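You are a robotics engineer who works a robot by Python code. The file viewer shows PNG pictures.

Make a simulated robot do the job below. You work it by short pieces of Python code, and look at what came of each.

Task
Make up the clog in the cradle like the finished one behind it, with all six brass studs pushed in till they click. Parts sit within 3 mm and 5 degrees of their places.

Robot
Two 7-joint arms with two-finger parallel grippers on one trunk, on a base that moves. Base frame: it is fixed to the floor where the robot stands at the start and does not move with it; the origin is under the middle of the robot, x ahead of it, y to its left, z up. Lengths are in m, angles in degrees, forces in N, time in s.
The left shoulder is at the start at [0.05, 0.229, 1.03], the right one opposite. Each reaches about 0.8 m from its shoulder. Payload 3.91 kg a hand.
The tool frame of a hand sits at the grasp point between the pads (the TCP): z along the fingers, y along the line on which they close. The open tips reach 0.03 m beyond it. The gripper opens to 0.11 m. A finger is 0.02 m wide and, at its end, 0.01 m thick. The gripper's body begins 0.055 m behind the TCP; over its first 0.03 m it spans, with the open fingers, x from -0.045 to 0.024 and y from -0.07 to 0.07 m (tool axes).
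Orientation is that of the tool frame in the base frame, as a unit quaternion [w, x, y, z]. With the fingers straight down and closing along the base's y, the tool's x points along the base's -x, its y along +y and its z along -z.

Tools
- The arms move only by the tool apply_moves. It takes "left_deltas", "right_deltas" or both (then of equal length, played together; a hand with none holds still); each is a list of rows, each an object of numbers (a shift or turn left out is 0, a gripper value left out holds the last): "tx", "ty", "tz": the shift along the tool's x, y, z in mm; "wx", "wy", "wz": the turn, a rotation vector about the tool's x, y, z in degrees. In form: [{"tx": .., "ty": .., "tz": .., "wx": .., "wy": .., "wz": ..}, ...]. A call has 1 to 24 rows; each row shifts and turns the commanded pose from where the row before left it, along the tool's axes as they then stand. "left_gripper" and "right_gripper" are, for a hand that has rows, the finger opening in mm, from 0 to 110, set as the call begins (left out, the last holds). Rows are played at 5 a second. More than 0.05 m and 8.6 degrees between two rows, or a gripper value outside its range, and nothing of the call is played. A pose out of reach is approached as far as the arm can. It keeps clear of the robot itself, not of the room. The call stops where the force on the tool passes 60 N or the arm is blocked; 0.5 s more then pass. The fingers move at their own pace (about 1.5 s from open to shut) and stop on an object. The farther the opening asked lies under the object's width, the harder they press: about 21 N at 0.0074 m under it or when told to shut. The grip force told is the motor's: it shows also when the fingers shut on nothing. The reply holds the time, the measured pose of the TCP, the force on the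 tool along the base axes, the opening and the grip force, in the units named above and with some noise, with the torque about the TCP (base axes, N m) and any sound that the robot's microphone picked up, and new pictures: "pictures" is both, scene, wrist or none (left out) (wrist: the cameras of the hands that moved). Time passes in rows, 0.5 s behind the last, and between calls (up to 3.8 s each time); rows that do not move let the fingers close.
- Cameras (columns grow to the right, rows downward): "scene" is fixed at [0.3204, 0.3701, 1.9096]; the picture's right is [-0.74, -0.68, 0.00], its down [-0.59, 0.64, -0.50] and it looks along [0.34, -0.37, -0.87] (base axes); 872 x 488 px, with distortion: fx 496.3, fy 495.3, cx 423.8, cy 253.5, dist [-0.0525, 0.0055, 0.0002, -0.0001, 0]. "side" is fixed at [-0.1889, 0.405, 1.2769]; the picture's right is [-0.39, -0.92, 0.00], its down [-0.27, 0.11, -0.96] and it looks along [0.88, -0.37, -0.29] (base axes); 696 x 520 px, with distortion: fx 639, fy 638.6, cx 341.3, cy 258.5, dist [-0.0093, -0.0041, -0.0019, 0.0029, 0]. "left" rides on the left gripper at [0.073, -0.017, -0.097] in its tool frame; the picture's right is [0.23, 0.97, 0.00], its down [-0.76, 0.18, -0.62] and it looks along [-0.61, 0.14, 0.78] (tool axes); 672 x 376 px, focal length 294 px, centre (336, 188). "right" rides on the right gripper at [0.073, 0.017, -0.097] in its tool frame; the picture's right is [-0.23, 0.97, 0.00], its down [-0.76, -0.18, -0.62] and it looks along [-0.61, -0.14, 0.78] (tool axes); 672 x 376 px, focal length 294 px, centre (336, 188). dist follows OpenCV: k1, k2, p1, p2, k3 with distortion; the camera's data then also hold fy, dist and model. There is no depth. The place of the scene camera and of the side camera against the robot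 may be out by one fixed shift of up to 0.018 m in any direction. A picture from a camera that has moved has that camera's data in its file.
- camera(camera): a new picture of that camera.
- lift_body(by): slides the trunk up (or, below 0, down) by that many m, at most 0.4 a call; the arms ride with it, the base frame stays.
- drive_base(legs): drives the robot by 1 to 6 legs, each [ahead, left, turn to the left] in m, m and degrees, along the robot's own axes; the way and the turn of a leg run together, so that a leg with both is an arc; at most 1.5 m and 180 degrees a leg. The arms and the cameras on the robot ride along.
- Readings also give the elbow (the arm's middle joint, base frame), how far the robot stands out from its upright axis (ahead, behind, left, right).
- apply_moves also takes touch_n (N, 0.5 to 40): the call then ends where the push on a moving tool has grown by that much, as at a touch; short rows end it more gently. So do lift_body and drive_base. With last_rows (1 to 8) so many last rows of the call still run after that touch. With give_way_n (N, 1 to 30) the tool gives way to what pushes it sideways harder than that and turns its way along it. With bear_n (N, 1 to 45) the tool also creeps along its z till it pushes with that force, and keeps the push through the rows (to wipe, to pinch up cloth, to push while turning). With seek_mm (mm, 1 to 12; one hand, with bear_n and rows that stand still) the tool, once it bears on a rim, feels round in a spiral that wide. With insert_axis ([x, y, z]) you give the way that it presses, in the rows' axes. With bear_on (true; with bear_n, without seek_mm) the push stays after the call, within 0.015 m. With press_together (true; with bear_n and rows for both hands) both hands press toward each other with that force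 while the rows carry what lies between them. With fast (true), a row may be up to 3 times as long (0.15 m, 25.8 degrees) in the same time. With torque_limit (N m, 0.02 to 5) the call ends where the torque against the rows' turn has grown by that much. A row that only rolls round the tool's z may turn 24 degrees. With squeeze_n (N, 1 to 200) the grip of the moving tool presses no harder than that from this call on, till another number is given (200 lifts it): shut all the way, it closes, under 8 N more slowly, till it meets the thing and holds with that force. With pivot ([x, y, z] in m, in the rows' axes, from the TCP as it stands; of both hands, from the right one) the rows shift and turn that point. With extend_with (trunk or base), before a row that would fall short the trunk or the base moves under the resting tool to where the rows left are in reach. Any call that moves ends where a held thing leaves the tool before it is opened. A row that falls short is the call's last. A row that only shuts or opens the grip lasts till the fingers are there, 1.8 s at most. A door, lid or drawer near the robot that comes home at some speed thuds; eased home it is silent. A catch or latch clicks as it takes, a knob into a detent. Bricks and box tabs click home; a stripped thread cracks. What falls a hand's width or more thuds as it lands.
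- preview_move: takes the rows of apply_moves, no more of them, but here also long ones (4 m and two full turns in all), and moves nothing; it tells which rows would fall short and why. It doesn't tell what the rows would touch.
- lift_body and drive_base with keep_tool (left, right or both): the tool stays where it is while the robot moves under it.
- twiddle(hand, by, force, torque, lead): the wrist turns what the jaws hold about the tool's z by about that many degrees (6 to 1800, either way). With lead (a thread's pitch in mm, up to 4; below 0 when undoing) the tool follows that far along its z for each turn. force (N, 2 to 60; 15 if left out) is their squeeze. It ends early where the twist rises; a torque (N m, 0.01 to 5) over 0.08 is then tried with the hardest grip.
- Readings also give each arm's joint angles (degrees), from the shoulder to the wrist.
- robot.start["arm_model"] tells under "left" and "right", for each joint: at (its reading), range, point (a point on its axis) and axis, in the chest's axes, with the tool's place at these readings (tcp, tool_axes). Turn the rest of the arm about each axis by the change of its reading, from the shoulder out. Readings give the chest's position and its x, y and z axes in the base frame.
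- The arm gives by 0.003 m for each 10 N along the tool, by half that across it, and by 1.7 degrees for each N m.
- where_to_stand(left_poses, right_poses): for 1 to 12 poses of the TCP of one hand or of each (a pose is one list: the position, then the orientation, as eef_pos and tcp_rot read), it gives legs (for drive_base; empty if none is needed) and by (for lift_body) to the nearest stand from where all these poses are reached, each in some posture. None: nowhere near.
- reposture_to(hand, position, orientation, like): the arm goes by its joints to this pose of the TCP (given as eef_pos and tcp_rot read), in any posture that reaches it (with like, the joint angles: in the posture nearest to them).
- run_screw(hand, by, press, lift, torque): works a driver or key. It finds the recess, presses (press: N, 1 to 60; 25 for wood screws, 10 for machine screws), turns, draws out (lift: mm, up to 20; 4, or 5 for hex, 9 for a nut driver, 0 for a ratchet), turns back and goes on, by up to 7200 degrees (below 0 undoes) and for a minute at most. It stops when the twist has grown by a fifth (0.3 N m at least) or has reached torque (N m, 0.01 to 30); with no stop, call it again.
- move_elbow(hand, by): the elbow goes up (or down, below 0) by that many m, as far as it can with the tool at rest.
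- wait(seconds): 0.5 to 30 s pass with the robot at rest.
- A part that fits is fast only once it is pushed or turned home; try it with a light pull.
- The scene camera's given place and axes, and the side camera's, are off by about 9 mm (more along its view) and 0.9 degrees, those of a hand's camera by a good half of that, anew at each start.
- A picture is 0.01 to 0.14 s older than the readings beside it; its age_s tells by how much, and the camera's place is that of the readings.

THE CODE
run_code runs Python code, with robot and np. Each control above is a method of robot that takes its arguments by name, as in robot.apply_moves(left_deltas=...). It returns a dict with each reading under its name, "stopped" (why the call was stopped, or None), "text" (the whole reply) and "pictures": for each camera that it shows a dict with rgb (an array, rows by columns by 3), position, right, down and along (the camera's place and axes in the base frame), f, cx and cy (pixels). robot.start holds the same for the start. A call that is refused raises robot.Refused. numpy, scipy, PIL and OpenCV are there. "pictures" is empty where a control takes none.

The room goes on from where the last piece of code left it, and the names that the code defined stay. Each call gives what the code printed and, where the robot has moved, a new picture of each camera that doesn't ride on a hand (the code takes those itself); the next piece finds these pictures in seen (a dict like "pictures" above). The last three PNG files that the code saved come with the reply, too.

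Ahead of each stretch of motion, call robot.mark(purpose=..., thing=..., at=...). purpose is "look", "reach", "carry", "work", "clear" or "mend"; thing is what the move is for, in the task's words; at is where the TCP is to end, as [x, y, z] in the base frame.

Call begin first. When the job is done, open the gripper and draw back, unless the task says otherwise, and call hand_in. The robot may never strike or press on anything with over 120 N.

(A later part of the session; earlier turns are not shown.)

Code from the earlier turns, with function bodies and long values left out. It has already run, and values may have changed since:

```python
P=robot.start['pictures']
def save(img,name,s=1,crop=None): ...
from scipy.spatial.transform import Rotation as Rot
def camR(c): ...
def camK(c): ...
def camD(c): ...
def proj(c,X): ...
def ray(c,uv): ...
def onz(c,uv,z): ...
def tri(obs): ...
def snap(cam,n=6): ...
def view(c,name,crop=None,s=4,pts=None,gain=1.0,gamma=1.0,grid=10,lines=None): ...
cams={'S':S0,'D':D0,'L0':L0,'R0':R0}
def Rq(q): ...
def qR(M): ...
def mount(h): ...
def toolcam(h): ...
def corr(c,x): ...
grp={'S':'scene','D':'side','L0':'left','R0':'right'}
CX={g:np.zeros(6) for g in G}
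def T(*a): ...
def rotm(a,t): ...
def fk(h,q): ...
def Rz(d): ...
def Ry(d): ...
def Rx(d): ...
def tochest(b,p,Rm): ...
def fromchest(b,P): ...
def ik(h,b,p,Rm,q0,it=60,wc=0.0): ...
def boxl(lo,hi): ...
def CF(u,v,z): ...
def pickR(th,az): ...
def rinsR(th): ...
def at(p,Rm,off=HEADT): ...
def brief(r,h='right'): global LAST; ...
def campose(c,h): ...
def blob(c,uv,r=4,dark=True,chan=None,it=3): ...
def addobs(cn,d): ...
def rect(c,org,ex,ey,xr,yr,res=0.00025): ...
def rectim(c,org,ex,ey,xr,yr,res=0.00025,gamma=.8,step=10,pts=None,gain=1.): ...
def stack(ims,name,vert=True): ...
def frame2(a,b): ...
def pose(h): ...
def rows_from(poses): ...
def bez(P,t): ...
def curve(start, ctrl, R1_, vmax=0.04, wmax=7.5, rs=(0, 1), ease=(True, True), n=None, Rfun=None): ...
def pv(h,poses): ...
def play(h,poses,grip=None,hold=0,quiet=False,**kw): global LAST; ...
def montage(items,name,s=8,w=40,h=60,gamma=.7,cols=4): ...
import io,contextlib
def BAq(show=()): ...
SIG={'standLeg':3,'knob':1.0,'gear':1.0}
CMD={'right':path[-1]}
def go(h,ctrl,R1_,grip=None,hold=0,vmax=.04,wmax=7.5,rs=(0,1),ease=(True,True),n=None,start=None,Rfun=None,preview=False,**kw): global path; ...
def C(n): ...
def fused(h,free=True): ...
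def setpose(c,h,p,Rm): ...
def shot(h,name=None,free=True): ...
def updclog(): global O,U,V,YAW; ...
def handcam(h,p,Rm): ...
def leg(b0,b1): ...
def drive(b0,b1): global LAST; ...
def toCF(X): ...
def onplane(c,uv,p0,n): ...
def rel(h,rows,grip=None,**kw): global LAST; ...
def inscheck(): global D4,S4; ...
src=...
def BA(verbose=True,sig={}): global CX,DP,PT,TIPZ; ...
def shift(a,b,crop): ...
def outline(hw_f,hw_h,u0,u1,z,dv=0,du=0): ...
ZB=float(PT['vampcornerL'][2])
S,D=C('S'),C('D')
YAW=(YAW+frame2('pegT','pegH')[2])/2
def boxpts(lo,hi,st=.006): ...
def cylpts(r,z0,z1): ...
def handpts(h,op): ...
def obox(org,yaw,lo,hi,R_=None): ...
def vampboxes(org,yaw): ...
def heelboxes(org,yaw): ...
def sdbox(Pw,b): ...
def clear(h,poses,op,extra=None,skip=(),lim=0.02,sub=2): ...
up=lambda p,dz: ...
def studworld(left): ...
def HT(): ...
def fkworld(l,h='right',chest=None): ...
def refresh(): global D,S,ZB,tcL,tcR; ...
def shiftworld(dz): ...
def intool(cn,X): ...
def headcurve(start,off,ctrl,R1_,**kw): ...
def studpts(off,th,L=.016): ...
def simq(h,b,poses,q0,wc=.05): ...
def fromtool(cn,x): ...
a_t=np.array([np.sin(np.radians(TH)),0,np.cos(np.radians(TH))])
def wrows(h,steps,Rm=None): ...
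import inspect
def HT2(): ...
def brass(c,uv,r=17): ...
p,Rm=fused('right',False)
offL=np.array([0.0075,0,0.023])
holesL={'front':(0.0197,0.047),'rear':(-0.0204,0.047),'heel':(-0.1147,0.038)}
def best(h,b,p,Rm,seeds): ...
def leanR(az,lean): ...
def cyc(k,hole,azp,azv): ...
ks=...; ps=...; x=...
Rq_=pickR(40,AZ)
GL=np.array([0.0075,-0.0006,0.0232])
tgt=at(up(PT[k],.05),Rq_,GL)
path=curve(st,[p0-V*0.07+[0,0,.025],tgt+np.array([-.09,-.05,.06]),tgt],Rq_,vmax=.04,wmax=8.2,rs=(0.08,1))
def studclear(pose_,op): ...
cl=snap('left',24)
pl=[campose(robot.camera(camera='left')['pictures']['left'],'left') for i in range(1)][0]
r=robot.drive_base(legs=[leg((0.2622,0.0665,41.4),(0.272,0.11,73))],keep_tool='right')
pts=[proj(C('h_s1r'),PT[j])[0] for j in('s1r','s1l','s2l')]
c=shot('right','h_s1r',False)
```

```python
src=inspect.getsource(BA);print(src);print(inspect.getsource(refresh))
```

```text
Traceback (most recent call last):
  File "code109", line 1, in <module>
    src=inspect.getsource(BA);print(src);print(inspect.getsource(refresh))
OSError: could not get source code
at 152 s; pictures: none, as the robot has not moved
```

```python
import dis
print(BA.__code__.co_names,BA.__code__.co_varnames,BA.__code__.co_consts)
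print(CX.keys() if hasattr(CX,'keys') else CX, SIG)
b=io.StringIO()
dis.dis(BA,file=b,depth=2);t=b.getvalue().splitlines()
for i,l in enumerate(t):
    if '(G)' in l or '(G ' in l: print('\n'.join(t[max(0,i-6):i+14]));print('-----')
```

```text
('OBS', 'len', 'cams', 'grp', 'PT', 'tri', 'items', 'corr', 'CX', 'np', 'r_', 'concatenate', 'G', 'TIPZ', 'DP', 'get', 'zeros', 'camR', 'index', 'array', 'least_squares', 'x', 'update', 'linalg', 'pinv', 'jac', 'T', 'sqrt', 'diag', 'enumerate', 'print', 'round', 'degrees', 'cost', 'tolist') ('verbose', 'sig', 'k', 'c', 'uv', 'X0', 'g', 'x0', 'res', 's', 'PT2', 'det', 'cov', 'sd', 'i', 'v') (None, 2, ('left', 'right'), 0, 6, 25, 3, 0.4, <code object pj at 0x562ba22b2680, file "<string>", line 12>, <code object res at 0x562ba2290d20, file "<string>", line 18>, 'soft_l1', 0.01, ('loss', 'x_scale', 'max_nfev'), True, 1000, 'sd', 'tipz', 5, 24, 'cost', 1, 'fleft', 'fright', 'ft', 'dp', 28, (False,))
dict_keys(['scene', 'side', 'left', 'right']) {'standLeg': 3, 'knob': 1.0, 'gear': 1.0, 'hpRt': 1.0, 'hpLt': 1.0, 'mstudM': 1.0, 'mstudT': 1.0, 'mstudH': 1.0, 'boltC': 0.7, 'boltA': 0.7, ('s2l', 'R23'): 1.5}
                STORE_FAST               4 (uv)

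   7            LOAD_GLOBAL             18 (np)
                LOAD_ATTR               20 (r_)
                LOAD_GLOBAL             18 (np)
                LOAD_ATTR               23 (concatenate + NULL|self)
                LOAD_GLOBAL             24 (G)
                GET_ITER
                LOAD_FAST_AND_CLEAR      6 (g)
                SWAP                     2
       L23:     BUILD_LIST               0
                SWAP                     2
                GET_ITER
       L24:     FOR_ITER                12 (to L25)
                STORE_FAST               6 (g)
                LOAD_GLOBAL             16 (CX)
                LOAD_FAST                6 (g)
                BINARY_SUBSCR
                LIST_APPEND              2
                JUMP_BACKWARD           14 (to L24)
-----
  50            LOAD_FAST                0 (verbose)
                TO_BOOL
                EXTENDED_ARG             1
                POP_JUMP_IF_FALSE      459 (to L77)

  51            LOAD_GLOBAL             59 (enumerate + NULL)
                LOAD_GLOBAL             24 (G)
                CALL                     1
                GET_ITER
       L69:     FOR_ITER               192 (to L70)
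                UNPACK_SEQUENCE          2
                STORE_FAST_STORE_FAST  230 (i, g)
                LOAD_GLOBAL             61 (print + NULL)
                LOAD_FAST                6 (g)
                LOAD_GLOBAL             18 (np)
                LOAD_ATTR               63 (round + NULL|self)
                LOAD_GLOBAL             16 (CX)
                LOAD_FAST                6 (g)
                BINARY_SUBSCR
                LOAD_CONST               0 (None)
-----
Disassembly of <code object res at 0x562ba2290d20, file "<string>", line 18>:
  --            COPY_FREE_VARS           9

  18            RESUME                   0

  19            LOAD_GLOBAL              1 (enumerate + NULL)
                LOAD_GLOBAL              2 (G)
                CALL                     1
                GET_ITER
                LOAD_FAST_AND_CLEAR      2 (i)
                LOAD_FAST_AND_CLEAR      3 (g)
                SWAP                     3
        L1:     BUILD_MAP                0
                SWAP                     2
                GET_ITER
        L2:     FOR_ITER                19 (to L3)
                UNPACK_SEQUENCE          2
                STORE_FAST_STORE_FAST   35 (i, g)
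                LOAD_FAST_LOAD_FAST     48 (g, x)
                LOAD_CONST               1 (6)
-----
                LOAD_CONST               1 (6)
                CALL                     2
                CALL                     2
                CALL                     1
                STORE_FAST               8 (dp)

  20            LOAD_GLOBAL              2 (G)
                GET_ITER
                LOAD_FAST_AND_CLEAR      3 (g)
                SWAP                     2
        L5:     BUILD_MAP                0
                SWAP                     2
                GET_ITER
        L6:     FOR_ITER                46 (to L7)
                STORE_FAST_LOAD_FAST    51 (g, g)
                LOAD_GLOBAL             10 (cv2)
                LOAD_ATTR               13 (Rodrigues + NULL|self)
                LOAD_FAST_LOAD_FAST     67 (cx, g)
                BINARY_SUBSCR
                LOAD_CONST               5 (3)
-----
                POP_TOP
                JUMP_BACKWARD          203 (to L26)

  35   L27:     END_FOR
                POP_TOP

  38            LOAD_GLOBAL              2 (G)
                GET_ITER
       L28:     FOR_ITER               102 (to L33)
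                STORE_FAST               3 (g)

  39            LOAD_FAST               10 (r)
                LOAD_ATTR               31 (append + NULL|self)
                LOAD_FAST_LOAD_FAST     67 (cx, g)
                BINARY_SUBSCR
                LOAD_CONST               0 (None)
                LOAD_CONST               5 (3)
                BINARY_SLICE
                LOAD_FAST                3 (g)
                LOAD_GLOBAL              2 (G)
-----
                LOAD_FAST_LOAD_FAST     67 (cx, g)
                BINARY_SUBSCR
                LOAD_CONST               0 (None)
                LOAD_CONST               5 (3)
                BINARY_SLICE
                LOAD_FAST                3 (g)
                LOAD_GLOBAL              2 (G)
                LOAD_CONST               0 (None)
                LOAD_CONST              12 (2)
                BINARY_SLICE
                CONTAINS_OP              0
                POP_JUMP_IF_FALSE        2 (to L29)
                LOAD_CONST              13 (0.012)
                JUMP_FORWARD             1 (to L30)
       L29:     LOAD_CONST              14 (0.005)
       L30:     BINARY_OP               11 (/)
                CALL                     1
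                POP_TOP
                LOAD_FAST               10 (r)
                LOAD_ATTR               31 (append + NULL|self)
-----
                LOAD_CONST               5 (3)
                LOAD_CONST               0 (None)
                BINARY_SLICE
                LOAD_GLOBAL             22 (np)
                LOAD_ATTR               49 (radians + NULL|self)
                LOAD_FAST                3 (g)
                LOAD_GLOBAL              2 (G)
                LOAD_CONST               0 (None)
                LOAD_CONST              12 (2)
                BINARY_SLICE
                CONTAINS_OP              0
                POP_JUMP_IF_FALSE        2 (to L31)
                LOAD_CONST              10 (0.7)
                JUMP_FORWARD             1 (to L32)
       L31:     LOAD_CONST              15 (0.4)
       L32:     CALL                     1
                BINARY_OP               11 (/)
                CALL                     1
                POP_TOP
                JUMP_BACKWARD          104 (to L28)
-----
at 152 s; pictures: none, as the robot has not moved
```

```python
G=['scene','side','left','right']
BAq(('s1r','s1l','s2l'));refresh();print(DP['h_s1r'])
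BS=(0.2700,0.1105,74.4,1.178)
CMD['right']=fused('right',False)
x=intool('h_s1r',PT['s1r']);print(x)
p,Rm=CMD['right'];Xs=p+Rm@x;print('stud by the arm',Xs,PT['s1r'])
Rq_=pickR(40,48)
tgt=at(Xs,Rq_,GL)
path=curve(CMD['right'],[up(tgt,.03),tgt],Rq_,n=6,rs=(0,.6))
clear('right',path[:-1],24)
print([studclear(q_,24) for q_ in path[-3:]])
PV=np.array([0.85,0.262,ZB+0.008])
ks=[(at(p_,R_,offL),R_) for p_,R_ in[(up(PT['s1r'],.03),Rq_),(PV,leanR(48,20)),(PV+[-.02,.04,.15],leanR(60,8)),(CF(0.0197+.02,.067,1.05),leanR(80,2)),(CF(0.0197,.073,.9435),leanR(YAW+90,3)),(CF(0.0197,.05,.9435),leanR(YAW+90,2))]]
ps=[path[0],path[-1]]
for kk in ks: ps+=curve(ps[-1],[kk[0]],kk[1],n=3,ease=(False,False))[1:]
pv('right',ps)
```

```text
scene [-8.26  0.2   9.67] [ 0.94 -0.04  0.49] sd [2.68 3.87 1.19] [0.18 0.12 0.07]
side [-11.55   4.65   8.78] [ 0.21  0.07 -0.03] sd [1.46 2.13 0.96] [0.1  0.07 0.08]
left [-0.74  3.63  5.49] [0.35 0.48 0.3 ] sd [0.33 0.62 0.72] [0.09 0.09 0.09]
right [  4.96   1.62 -10.78] [ 0.42 -0.43  0.3 ] sd [0.22 0.61 0.58] [0.08 0.06 0.05]
tipz 0.02778 0.0008 cost 53.5 [[0.0, -0.0], [0.5, 0.0], [-0.3, 0.0], [-0.2, -0.3]] [[-0.0, 0.1], [0.2, -0.4], [-0.1, 1.3], [0.1, -1.1], [0.1, 0.1], [0.3, 0.3], [-1.1, 0.1], [-0.2, 0.2], [0.3, -0.3], [0.5, 0.0], [-0.7, 0.2]] [[1.1, -0.1], [0.4, -0.3], [-0.0, -0.8], [-0.5, -0.9]]
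s2l [0.9471 0.3245 0.8751] [0.6 0.4 0.7] {'S': [-0.3, -0.1], 'D': [-0.1, 0.1], 'R1': [0.0, -0.1], 'L1': [0.1, -0.0], 'R13': [0.0, -0.3], 'R20': [0.0, 0.0], 'R21': [-0.5, 0.3], 'R23': [-1.0, 0.2], 'h_s3r': [-0.0, 0.0], 'h_s3l': [0.1, -0.1], 'h_s1r': [-0.0, 0.1]}
s1l [0.9113 0.3278 0.8751] [0.6 0.4 0.7] {'S': [0.1, 0.1], 'D': [-0.3, -0.0], 'R1': [-0.2, -0.1], 'L1': [0.1, -0.1], 'R13': [-0.0, -0.3], 'R20': [-0.2, -0.3], 'R21': [0.3, 0.3], 'R23': [0.0, -0.0], 'h_s1r': [-0.2, 0.2]}
s1r [0.9078 0.292  0.8751] [0.6 0.3 0.7] {'S': [-0.1, 0.0], 'D': [0.3, -0.2], 'R1': [-0.1, -0.1], 'L1': [0.2, -0.0], 'R13': [0.1, 0.2], 'R20': [-0.0, 0.2], 'R21': [0.2, -0.2], 'R23': [0.2, 0.2], 'h_s1r': [0.1, -0.2]}
[ 0.0002 -0.0003 -0.      0.0001  0.0002  0.    ]
[ 0.0438 -0.0085  0.0601]
stud by the arm [0.9076 0.2924 0.8752] [0.9078 0.292  0.8751]
clearance mm (row): {'fing-studs': (np.float64(1.9), 4.5), 'fing-block': (np.float64(11.9), 5.0)}
[{'s1r': np.float64(4.1), 's1l': np.float64(14.1), 's2l': np.float64(30.0)}, {'s1r': np.float64(3.9), 's1l': np.float64(7.5), 's2l': np.float64(27.1)}, {'s1r': np.float64(4.0), 's1l': np.float64(5.1), 's2l': np.float64(26.6)}]
19 rows; every row is in reach
at 152 s; pictures: scene, side
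```

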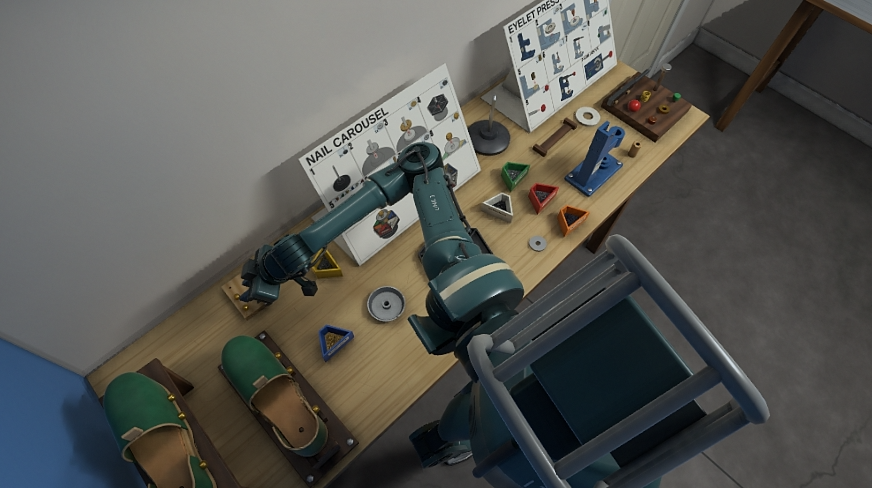

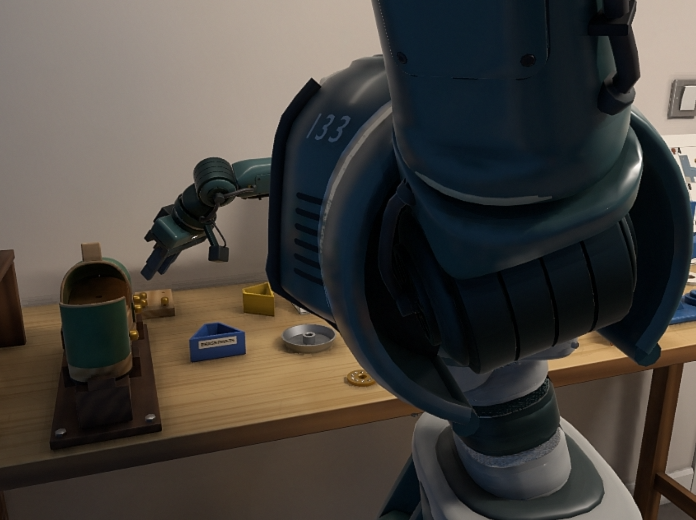

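```python
r=play('right',path);CMD['right']=path[-1]
c=shot('right','g_s1r')
tp=proj(C('g_s1r'),fromtool('g_s1r',GL))[0];print(tp,proj(C('g_s1r'),PT['s1r']))
view(c,'a.png',(260,90,400,190),s=7,grid=10,pts=[tp])
```

```text
t 153.5 stopped: None | pos [0.9021 0.2869 0.8971] err mm [ 1.1  1.  -0.6] rot err [ 0.02 -0.17  0.24]
   F [-0.6, -0.8, -0.1] T [0.0, -0.02, 0.02] open 0.0243 grip 0.0 q [109.9, 115.3, -128.9, 116.3, -136.8, 43.9, -132.3] elbow [0.7523, -0.0873, 1.1197]
   {"right joints allow a turn about the tool's z of": [340.0, -90.0], 'chest position': [0.2701, 0.1113, 1.1752]}
[319.5557 138.6205] [[318.5654 138.9381]]
at 153 s; pictures: scene, side, a.png
```

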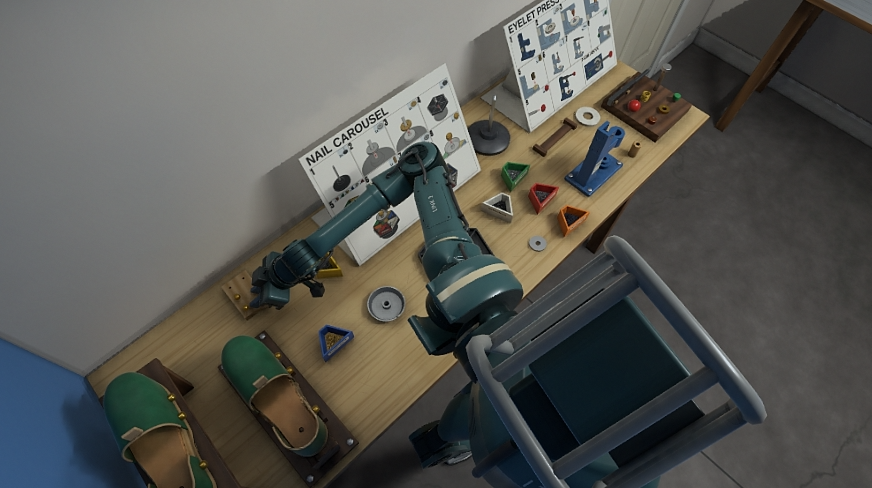

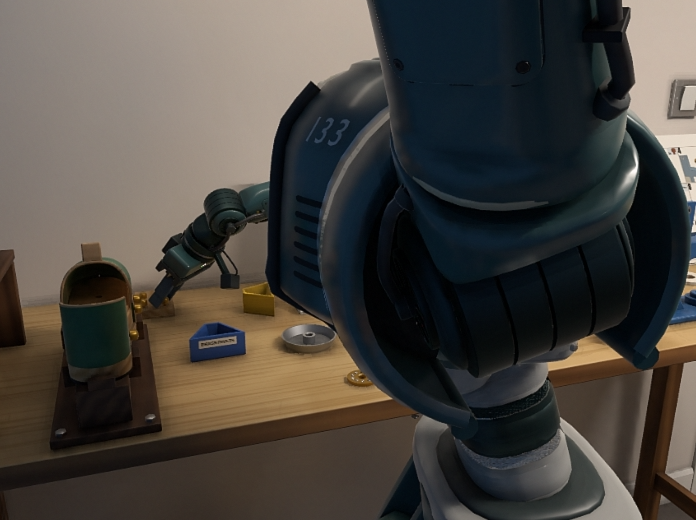

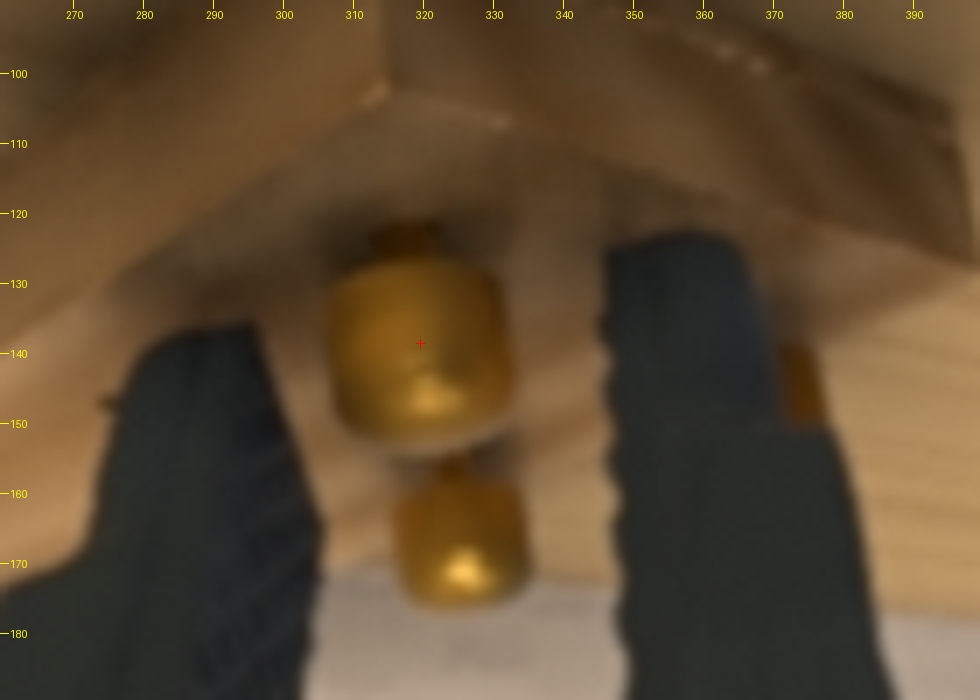

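```python
addobs('g_s1r',{'s1r':(319.5,140.3),'s2l':(325.4,166.3)})
BAq(('s1r','s2l'));refresh();print(DP['g_s1r'],intool('g_s1r',PT['s1r']))
s_=snap('side',16);p,Rm=fused('right',True)
def handside(s_,p,Rm,name,y=0,xr=(-0.025,0.045),zr=(-0.055,0.005),pts=None,gamma=.6):
    im=rectim(dict(D,rgb=s_['rgb']),p+Rm[:,1]*y,Rm[:,0],-Rm[:,2],xr,zr,res=0.00008,step=5,gamma=gamma,pts=pts);im.save(name)
handside(s_,p,Rm,'a.png')
```

```text
scene [-8.42  0.18  9.69] [ 0.94 -0.04  0.5 ] sd [2.68 3.87 1.19] [0.18 0.12 0.07]
side [-11.52   4.69   8.8 ] [ 0.2   0.07 -0.02] sd [1.46 2.11 0.95] [0.1  0.07 0.08]
left [-0.74  3.69  5.45] [0.34 0.48 0.3 ] sd [0.33 0.61 0.71] [0.09 0.09 0.09]
right [  4.97   1.65 -10.86] [ 0.42 -0.43  0.31] sd [0.22 0.6  0.57] [0.08 0.06 0.05]
tipz 0.02772 0.00079 cost 56.1 [[0.0, -0.1], [0.5, 0.0], [-0.3, 0.0], [-0.2, -0.2]] [[-0.0, 0.1], [0.2, -0.4], [-0.1, 1.4], [0.1, -1.0], [0.1, 0.1], [0.4, 0.3], [-1.1, 0.1], [-0.2, 0.2], [0.4, -0.3], [0.5, 0.0], [-0.7, 0.2]] [[1.1, -0.1], [0.3, -0.3], [-0.0, -0.8], [-0.5, -0.9]]
s2l [0.947  0.3245 0.8752] [0.6 0.4 0.7] {'S': [-0.3, -0.0], 'D': [-0.1, 0.1], 'R1': [0.0, -0.2], 'L1': [0.1, -0.1], 'R13': [0.1, -0.3], 'R20': [0.1, -0.0], 'R21': [-0.4, 0.2], 'R23': [-1.2, 0.2], 'h_s3r': [0.0, -0.0], 'h_s3l': [0.1, -0.1], 'h_s1r': [0.0, -0.0], 'g_s1r': [-0.3, 0.7]}
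s1r [0.9077 0.292  0.8754] [0.5 0.3 0.7] {'S': [-0.1, 0.0], 'D': [0.4, -0.3], 'R1': [-0.0, -0.1], 'L1': [0.2, -0.0], 'R13': [0.0, 0.3], 'R20': [-0.0, 0.2], 'R21': [0.1, -0.1], 'R23': [0.2, 0.2], 'h_s1r': [0.1, -0.1], 'g_s1r': [0.1, -0.5]}
[ 0.     -0.0004 -0.0002  0.      0.0002 -0.    ] [ 0.0074 -0.0005  0.0221]
at 153 s; pictures: a.png
```

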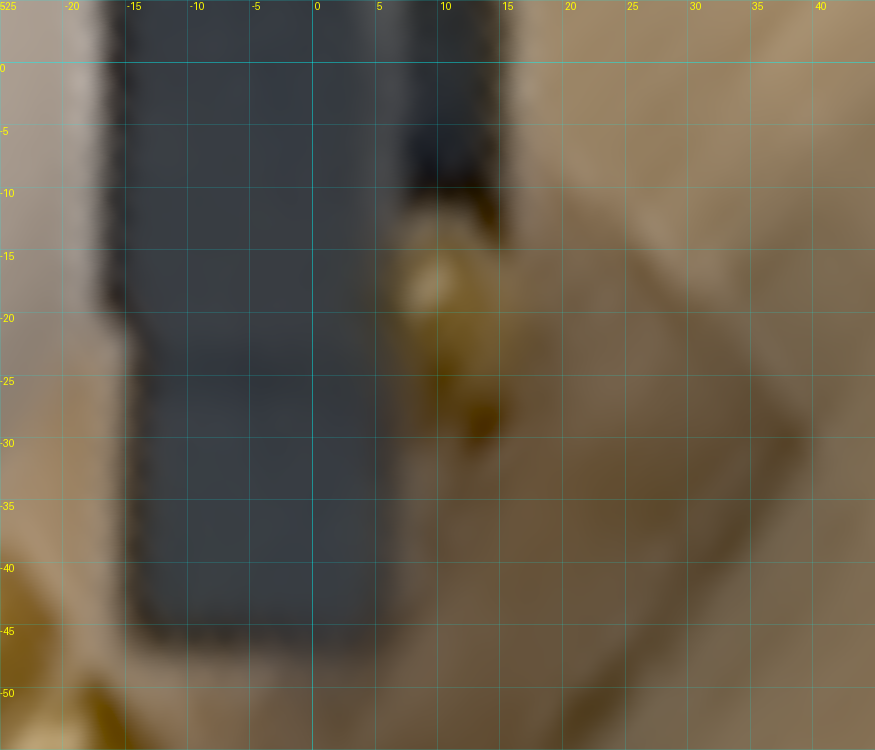

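```python
r=rel('right',[dict(tx=0)],grip=0,squeeze_n=8)
c=shot('right','g_s1r2')
view(c,'a.png',(260,90,400,190),s=6,grid=10,pts=[tp])
off=np.array([0.0074,-0.0005,0.0222])
AZV=48;Rv=leanR(AZV,20);ev=np.array([np.cos(np.radians(AZV)),np.sin(np.radians(AZV)),0]);ez=np.array([0,0,1.])
PV=np.array([0.856,0.268,ZB+0.008])
def pivpath(start,off,PV):
    h0=start[0]+start[1]@off
    lift=headcurve(start,off,[up(h0,.022)],start[1],n=4,ease=(True,False))
    A_=PV-ev*.032+ez*.016
    tr=headcurve(lift[-1],off,[up(h0,.04),A_+ez*.035-ev*.004,A_+ez*.004-ev*.006,A_],Rv,vmax=.022,wmax=5,ease=(False,False))
    dr=headcurve(tr[-1],off,[PV-ev*.006+ez*.0115,PV+ez*.001],Rv,n=8,ease=(False,True))
    return lift+tr[1:],dr
CMD['right']=(fused('right',True)[0],Rq_)
pa,dr=pivpath(CMD['right'],off,PV);print(len(pa)-1,len(dr)-1)
studworld(['s1l','s2l'])
clear('right',pa[3:],13,extra=studpts(off,40));clear('right',dr,13);pv('right',pa+dr[1:])
```

```text
t 154.8 stopped: None | pos [0.9017 0.2867 0.897 ] CF [ 0.1838 -0.1016  0.897 ]
   F [0.4, -0.4, -0.2] T [0.01, -0.01, 0.01] open 0.0131 grip 6.3 q [109.9, 115.3, -128.9, 116.3, -136.8, 43.9, -132.3]
   {'chest position': [0.2701, 0.1113, 1.1752]}
10 8
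clearance mm (row): {'fing-studs': (np.float64(13.3), 0.0), 'load-bench': (np.float64(3.8), 7.0), 'load-block': (np.float64(6.5), 0.0), 'fing-bench': (np.float64(18.1), 7.0)}
clearance mm (row): {'fing-bench': (np.float64(3.1), 8.0), 'fing-block': (np.float64(11.7), 8.0)}
18 rows; every row is in reach
at 155 s; pictures: scene, side, a.png
```

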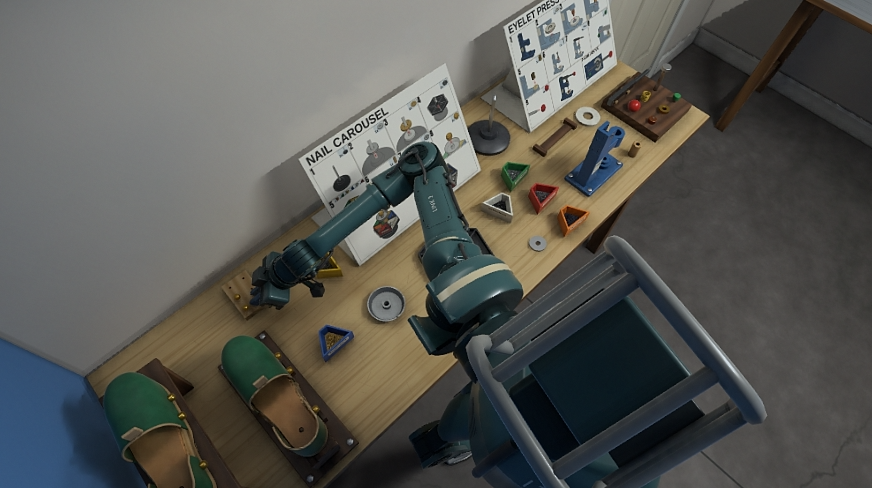

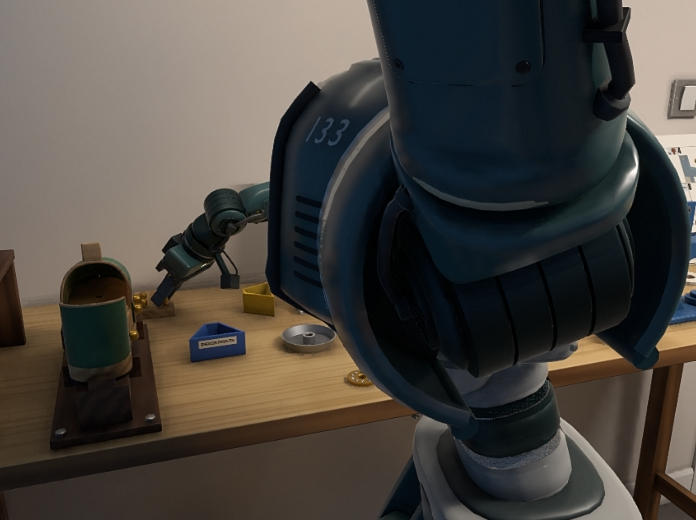

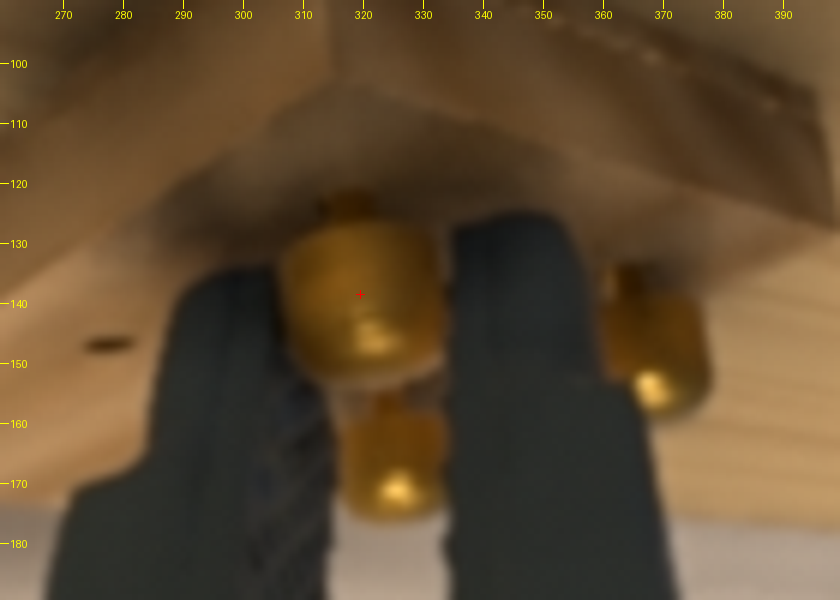

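```python
robot.mark(purpose='work',thing='fourth brass stud, tip it over on the bench so that it lies across the fingers',at=[round(float(x),4) for x in dr[-1][0]])
pa,dr=pivpath(CMD['right'],off,PV)
r=play('right',pa);CMD['right']=pa[-1]
c=shot('right','p4a');view(c,'a.png',(260,70,400,180),s=6,grid=10)
s_=snap('side',16);p,Rm=fused('right',True)
handside(s_,p,Rm,'b.png',pts=[(off[0],-off[2]),(off[0]+.021*a_t[0],-off[2]-.021*a_t[2])])
view(s_,'c.png',(140,280,220,350),s=12,grid=10,gamma=.7)
```

```text
t 157.3 stopped: None | pos [0.8325 0.2439 0.8974] err mm [-1.3 -0.1 -0.8] rot err [ 0.   -0.22 -0.02]
   F [-0.7, -0.2, -0.1] T [-0.01, 0.01, -0.04] open 0.0131 grip 6.6 q [105.1, 116.9, -121.6, 124.9, -119.6, 63.9, -138.5] elbow [0.7436, -0.0966, 1.1329]
   {"right joints allow a turn about the tool's z of": [330.0, -40.0], 'chest position': [0.2704, 0.1099, 1.1787]}
at 157 s; pictures: scene, side, a.png, b.png, c.png
```

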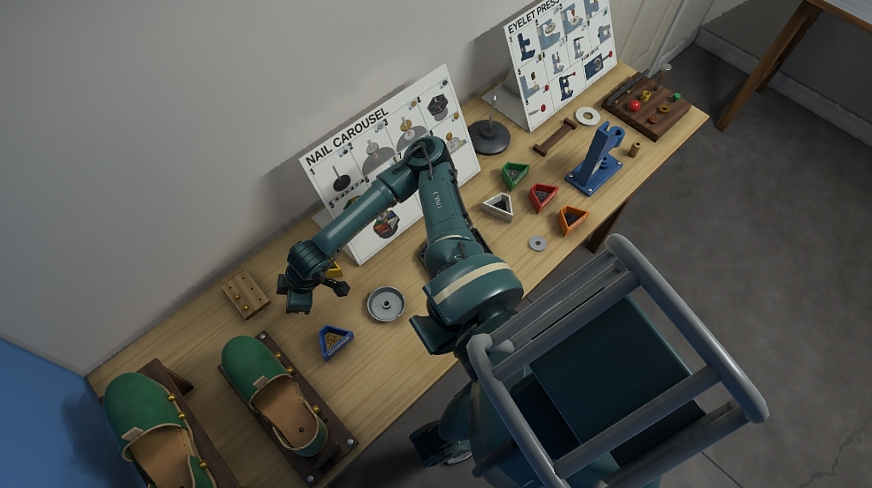

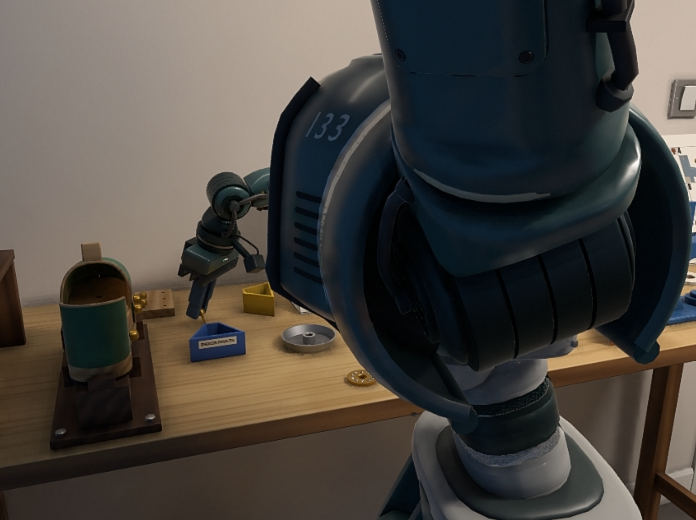

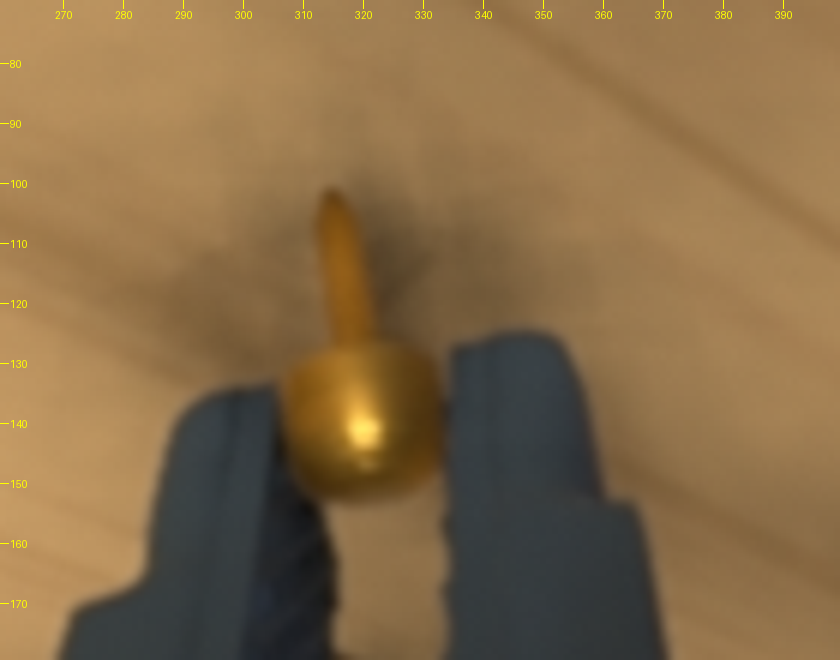

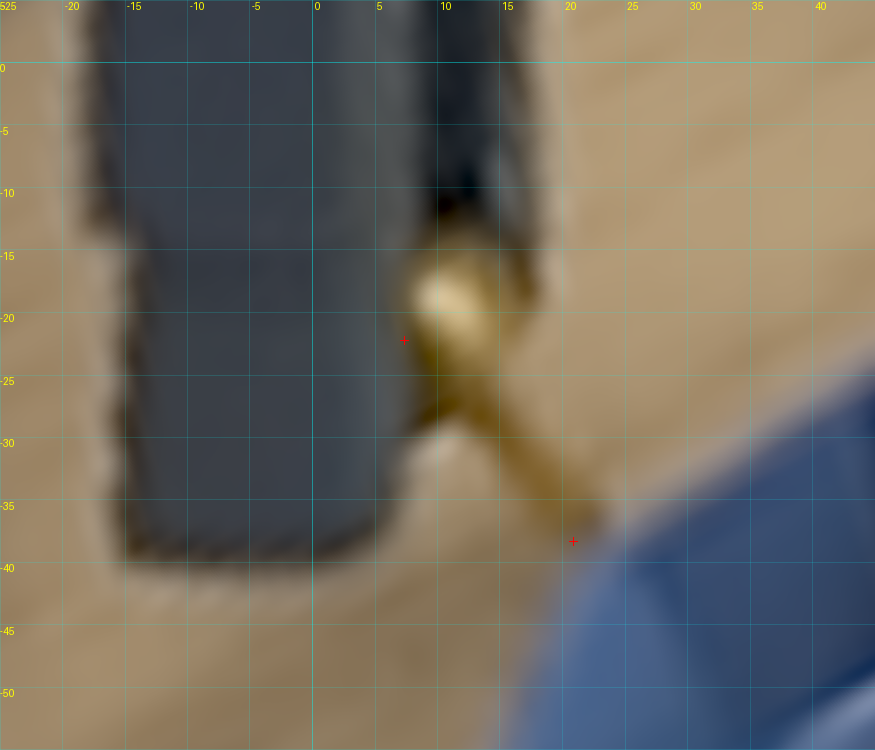

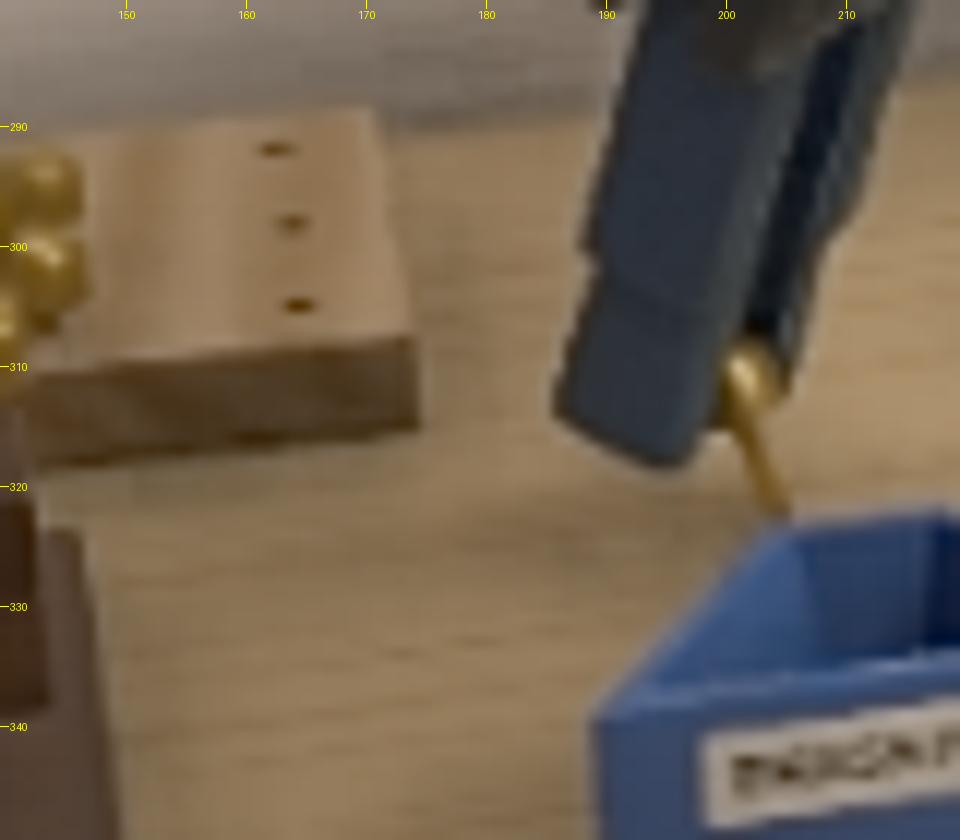

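```python
r=play('right',dr,hold=0);CMD['right']=dr[-1] if not r['stopped'] else pose('right')
c=shot('right','p4b',False);view(c,'a.png',(260,70,400,180),s=6,grid=10)
s_=snap('side',16);p,Rm=fused('right',False)
handside(s_,p,Rm,'b.png',pts=[(off[0],-off[2]),(off[0]+.021,-off[2])])
view(s_,'c.png',(140,280,220,350),s=12,grid=10,gamma=.7)
print('head z',(p+Rm@off)[2]-ZB)
```

```text
t 159.2 stopped: None | pos [0.8559 0.2675 0.8823] err mm [ 0.7 -0.3 -0.9] rot err [ 0.07 -0.23  0.14]
   F [-0.2, 0.5, 1.3] T [-0.02, 0.02, 0.0] open 0.0131 grip 6.1 q [105.3, 109.9, -124.4, 117.6, -118.2, 59.5, -137.5] elbow [0.7663, -0.0649, 1.1439]
   {"right joints allow a turn about the tool's z of": [340.0, -30.0], 'chest position': [0.2704, 0.1099, 1.1787]}
head z 0.007900673832132776
at 159 s; pictures: scene, side, a.png, b.png, c.png
```

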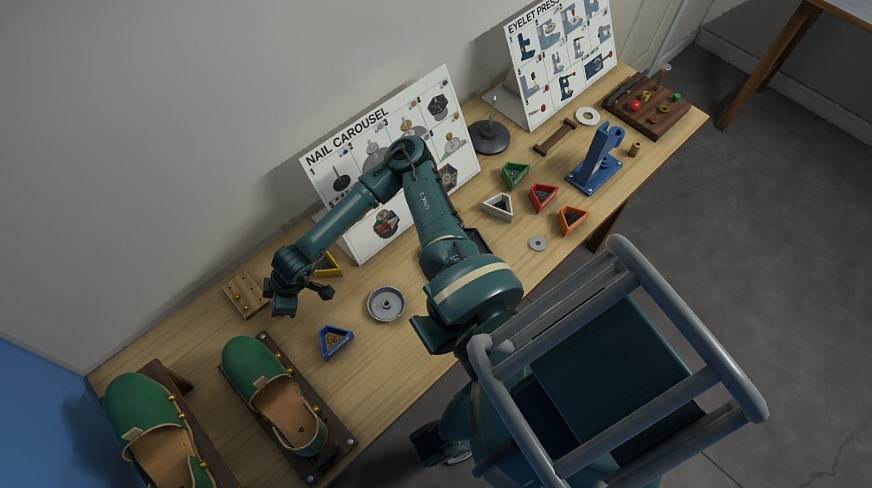

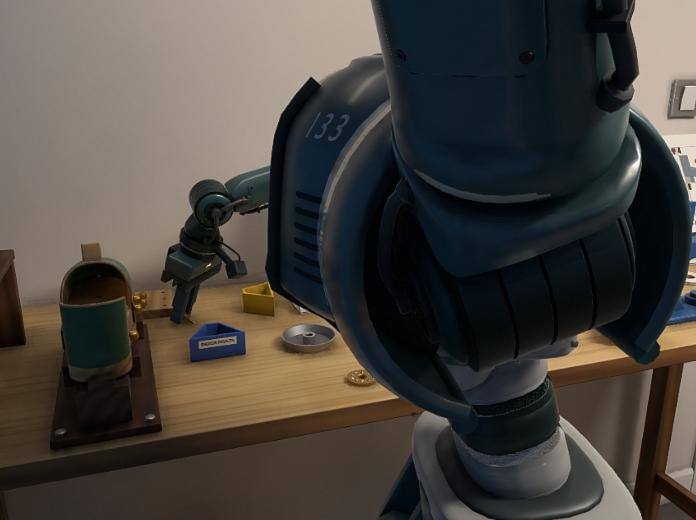

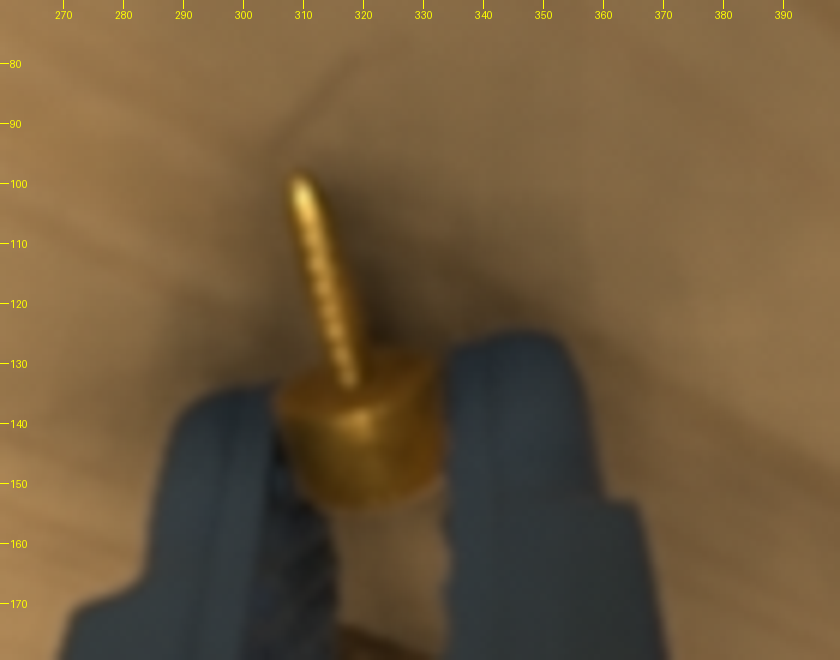

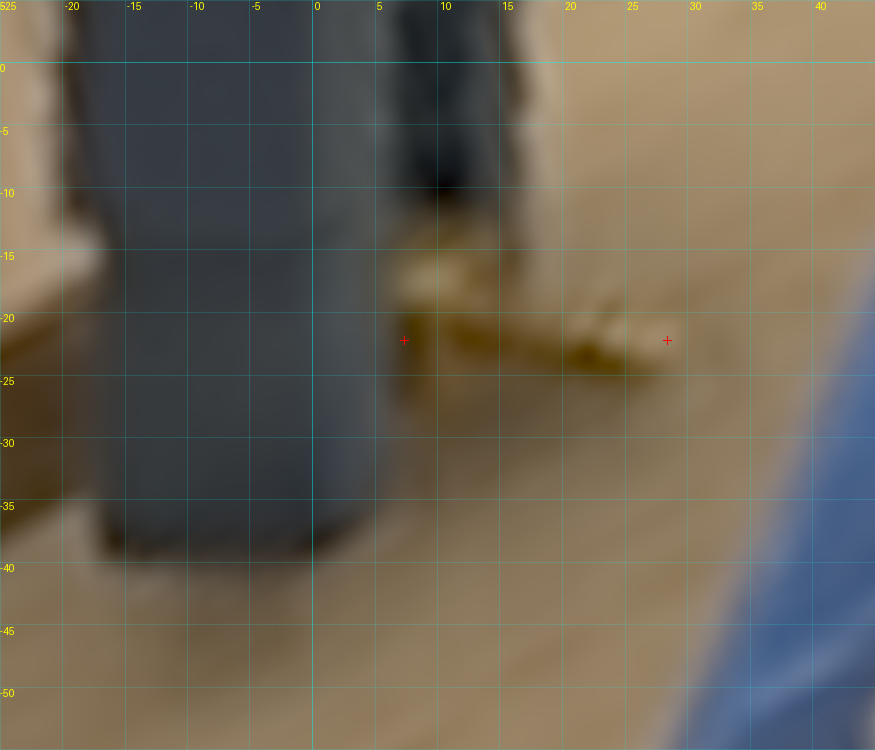

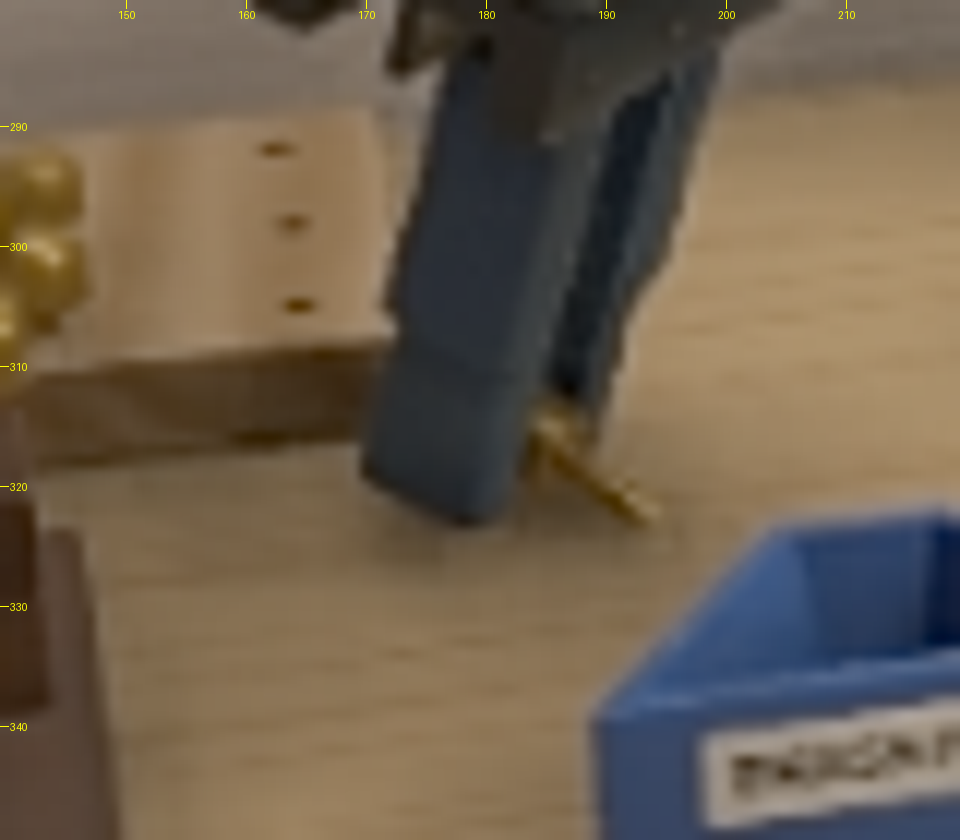

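```python
r=rel('right',wrows('right',[(0,0,-1)]*7,Rv),touch_n=4)
c=shot('right','p4c',False)
s_=snap('side',16);p,Rm=fused('right',False);print('head z',(p+Rm@off)[2]-ZB)
def studlines(cn,o,th,yaw=0):
    a=np.array([np.sin(np.radians(th)),0,np.cos(np.radians(th))]);b=np.array([a[2],0,-a[0]]);y=np.array([0,1.,0]);a=a+y*np.radians(yaw)
    t=np.linspace(0,2*np.pi,40)
    L=[[o+a*s+r_*(np.cos(f)*b+np.sin(f)*y) for f in t] for s,r_ in((.005,.0068),(.005,.002),(-.0025,.0068))]+[[o+a*.005+y*.002,o+a*.017+y*.002,o+a*.021,o+a*.017-y*.002,o+a*.005-y*.002]]
    return [[tuple(proj(C(cn),fromtool(cn,x))[0]) for x in l] for l in L]
view(c,'a.png',(280,85,360,165),s=11,grid=10,gamma=.7)
view(c,'b.png',(280,85,360,165),s=11,grid=10,gamma=.7,lines=studlines('p4c',np.array([.0074,-.0005,.0215]),90))
handside(s_,p,Rm,'c.png',pts=[(off[0],-off[2]),(off[0]+.021,-off[2])])
```

```text
t 160.7 stopped: stopped in row 5 (right hand): the force on the tool changed by as much as was asked; the commanded pose now lies on the row's line, as far along as the tool got | pos [0.8549 0.2679 0.8809] CF [ 0.1384 -0.1235  0.8809]
   F [-0.2, -0.2, 0.2] T [0.01, -0.03, 0.01] open 0.0131 grip 6.6 q [105.0, 109.8, -124.5, 117.5, -118.5, 59.0, -137.2]
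   {'chest position': [0.2704, 0.11, 1.1786]}
head z 0.0066716249346119305
at 161 s; pictures: scene, side, a.png, b.png, c.png
```

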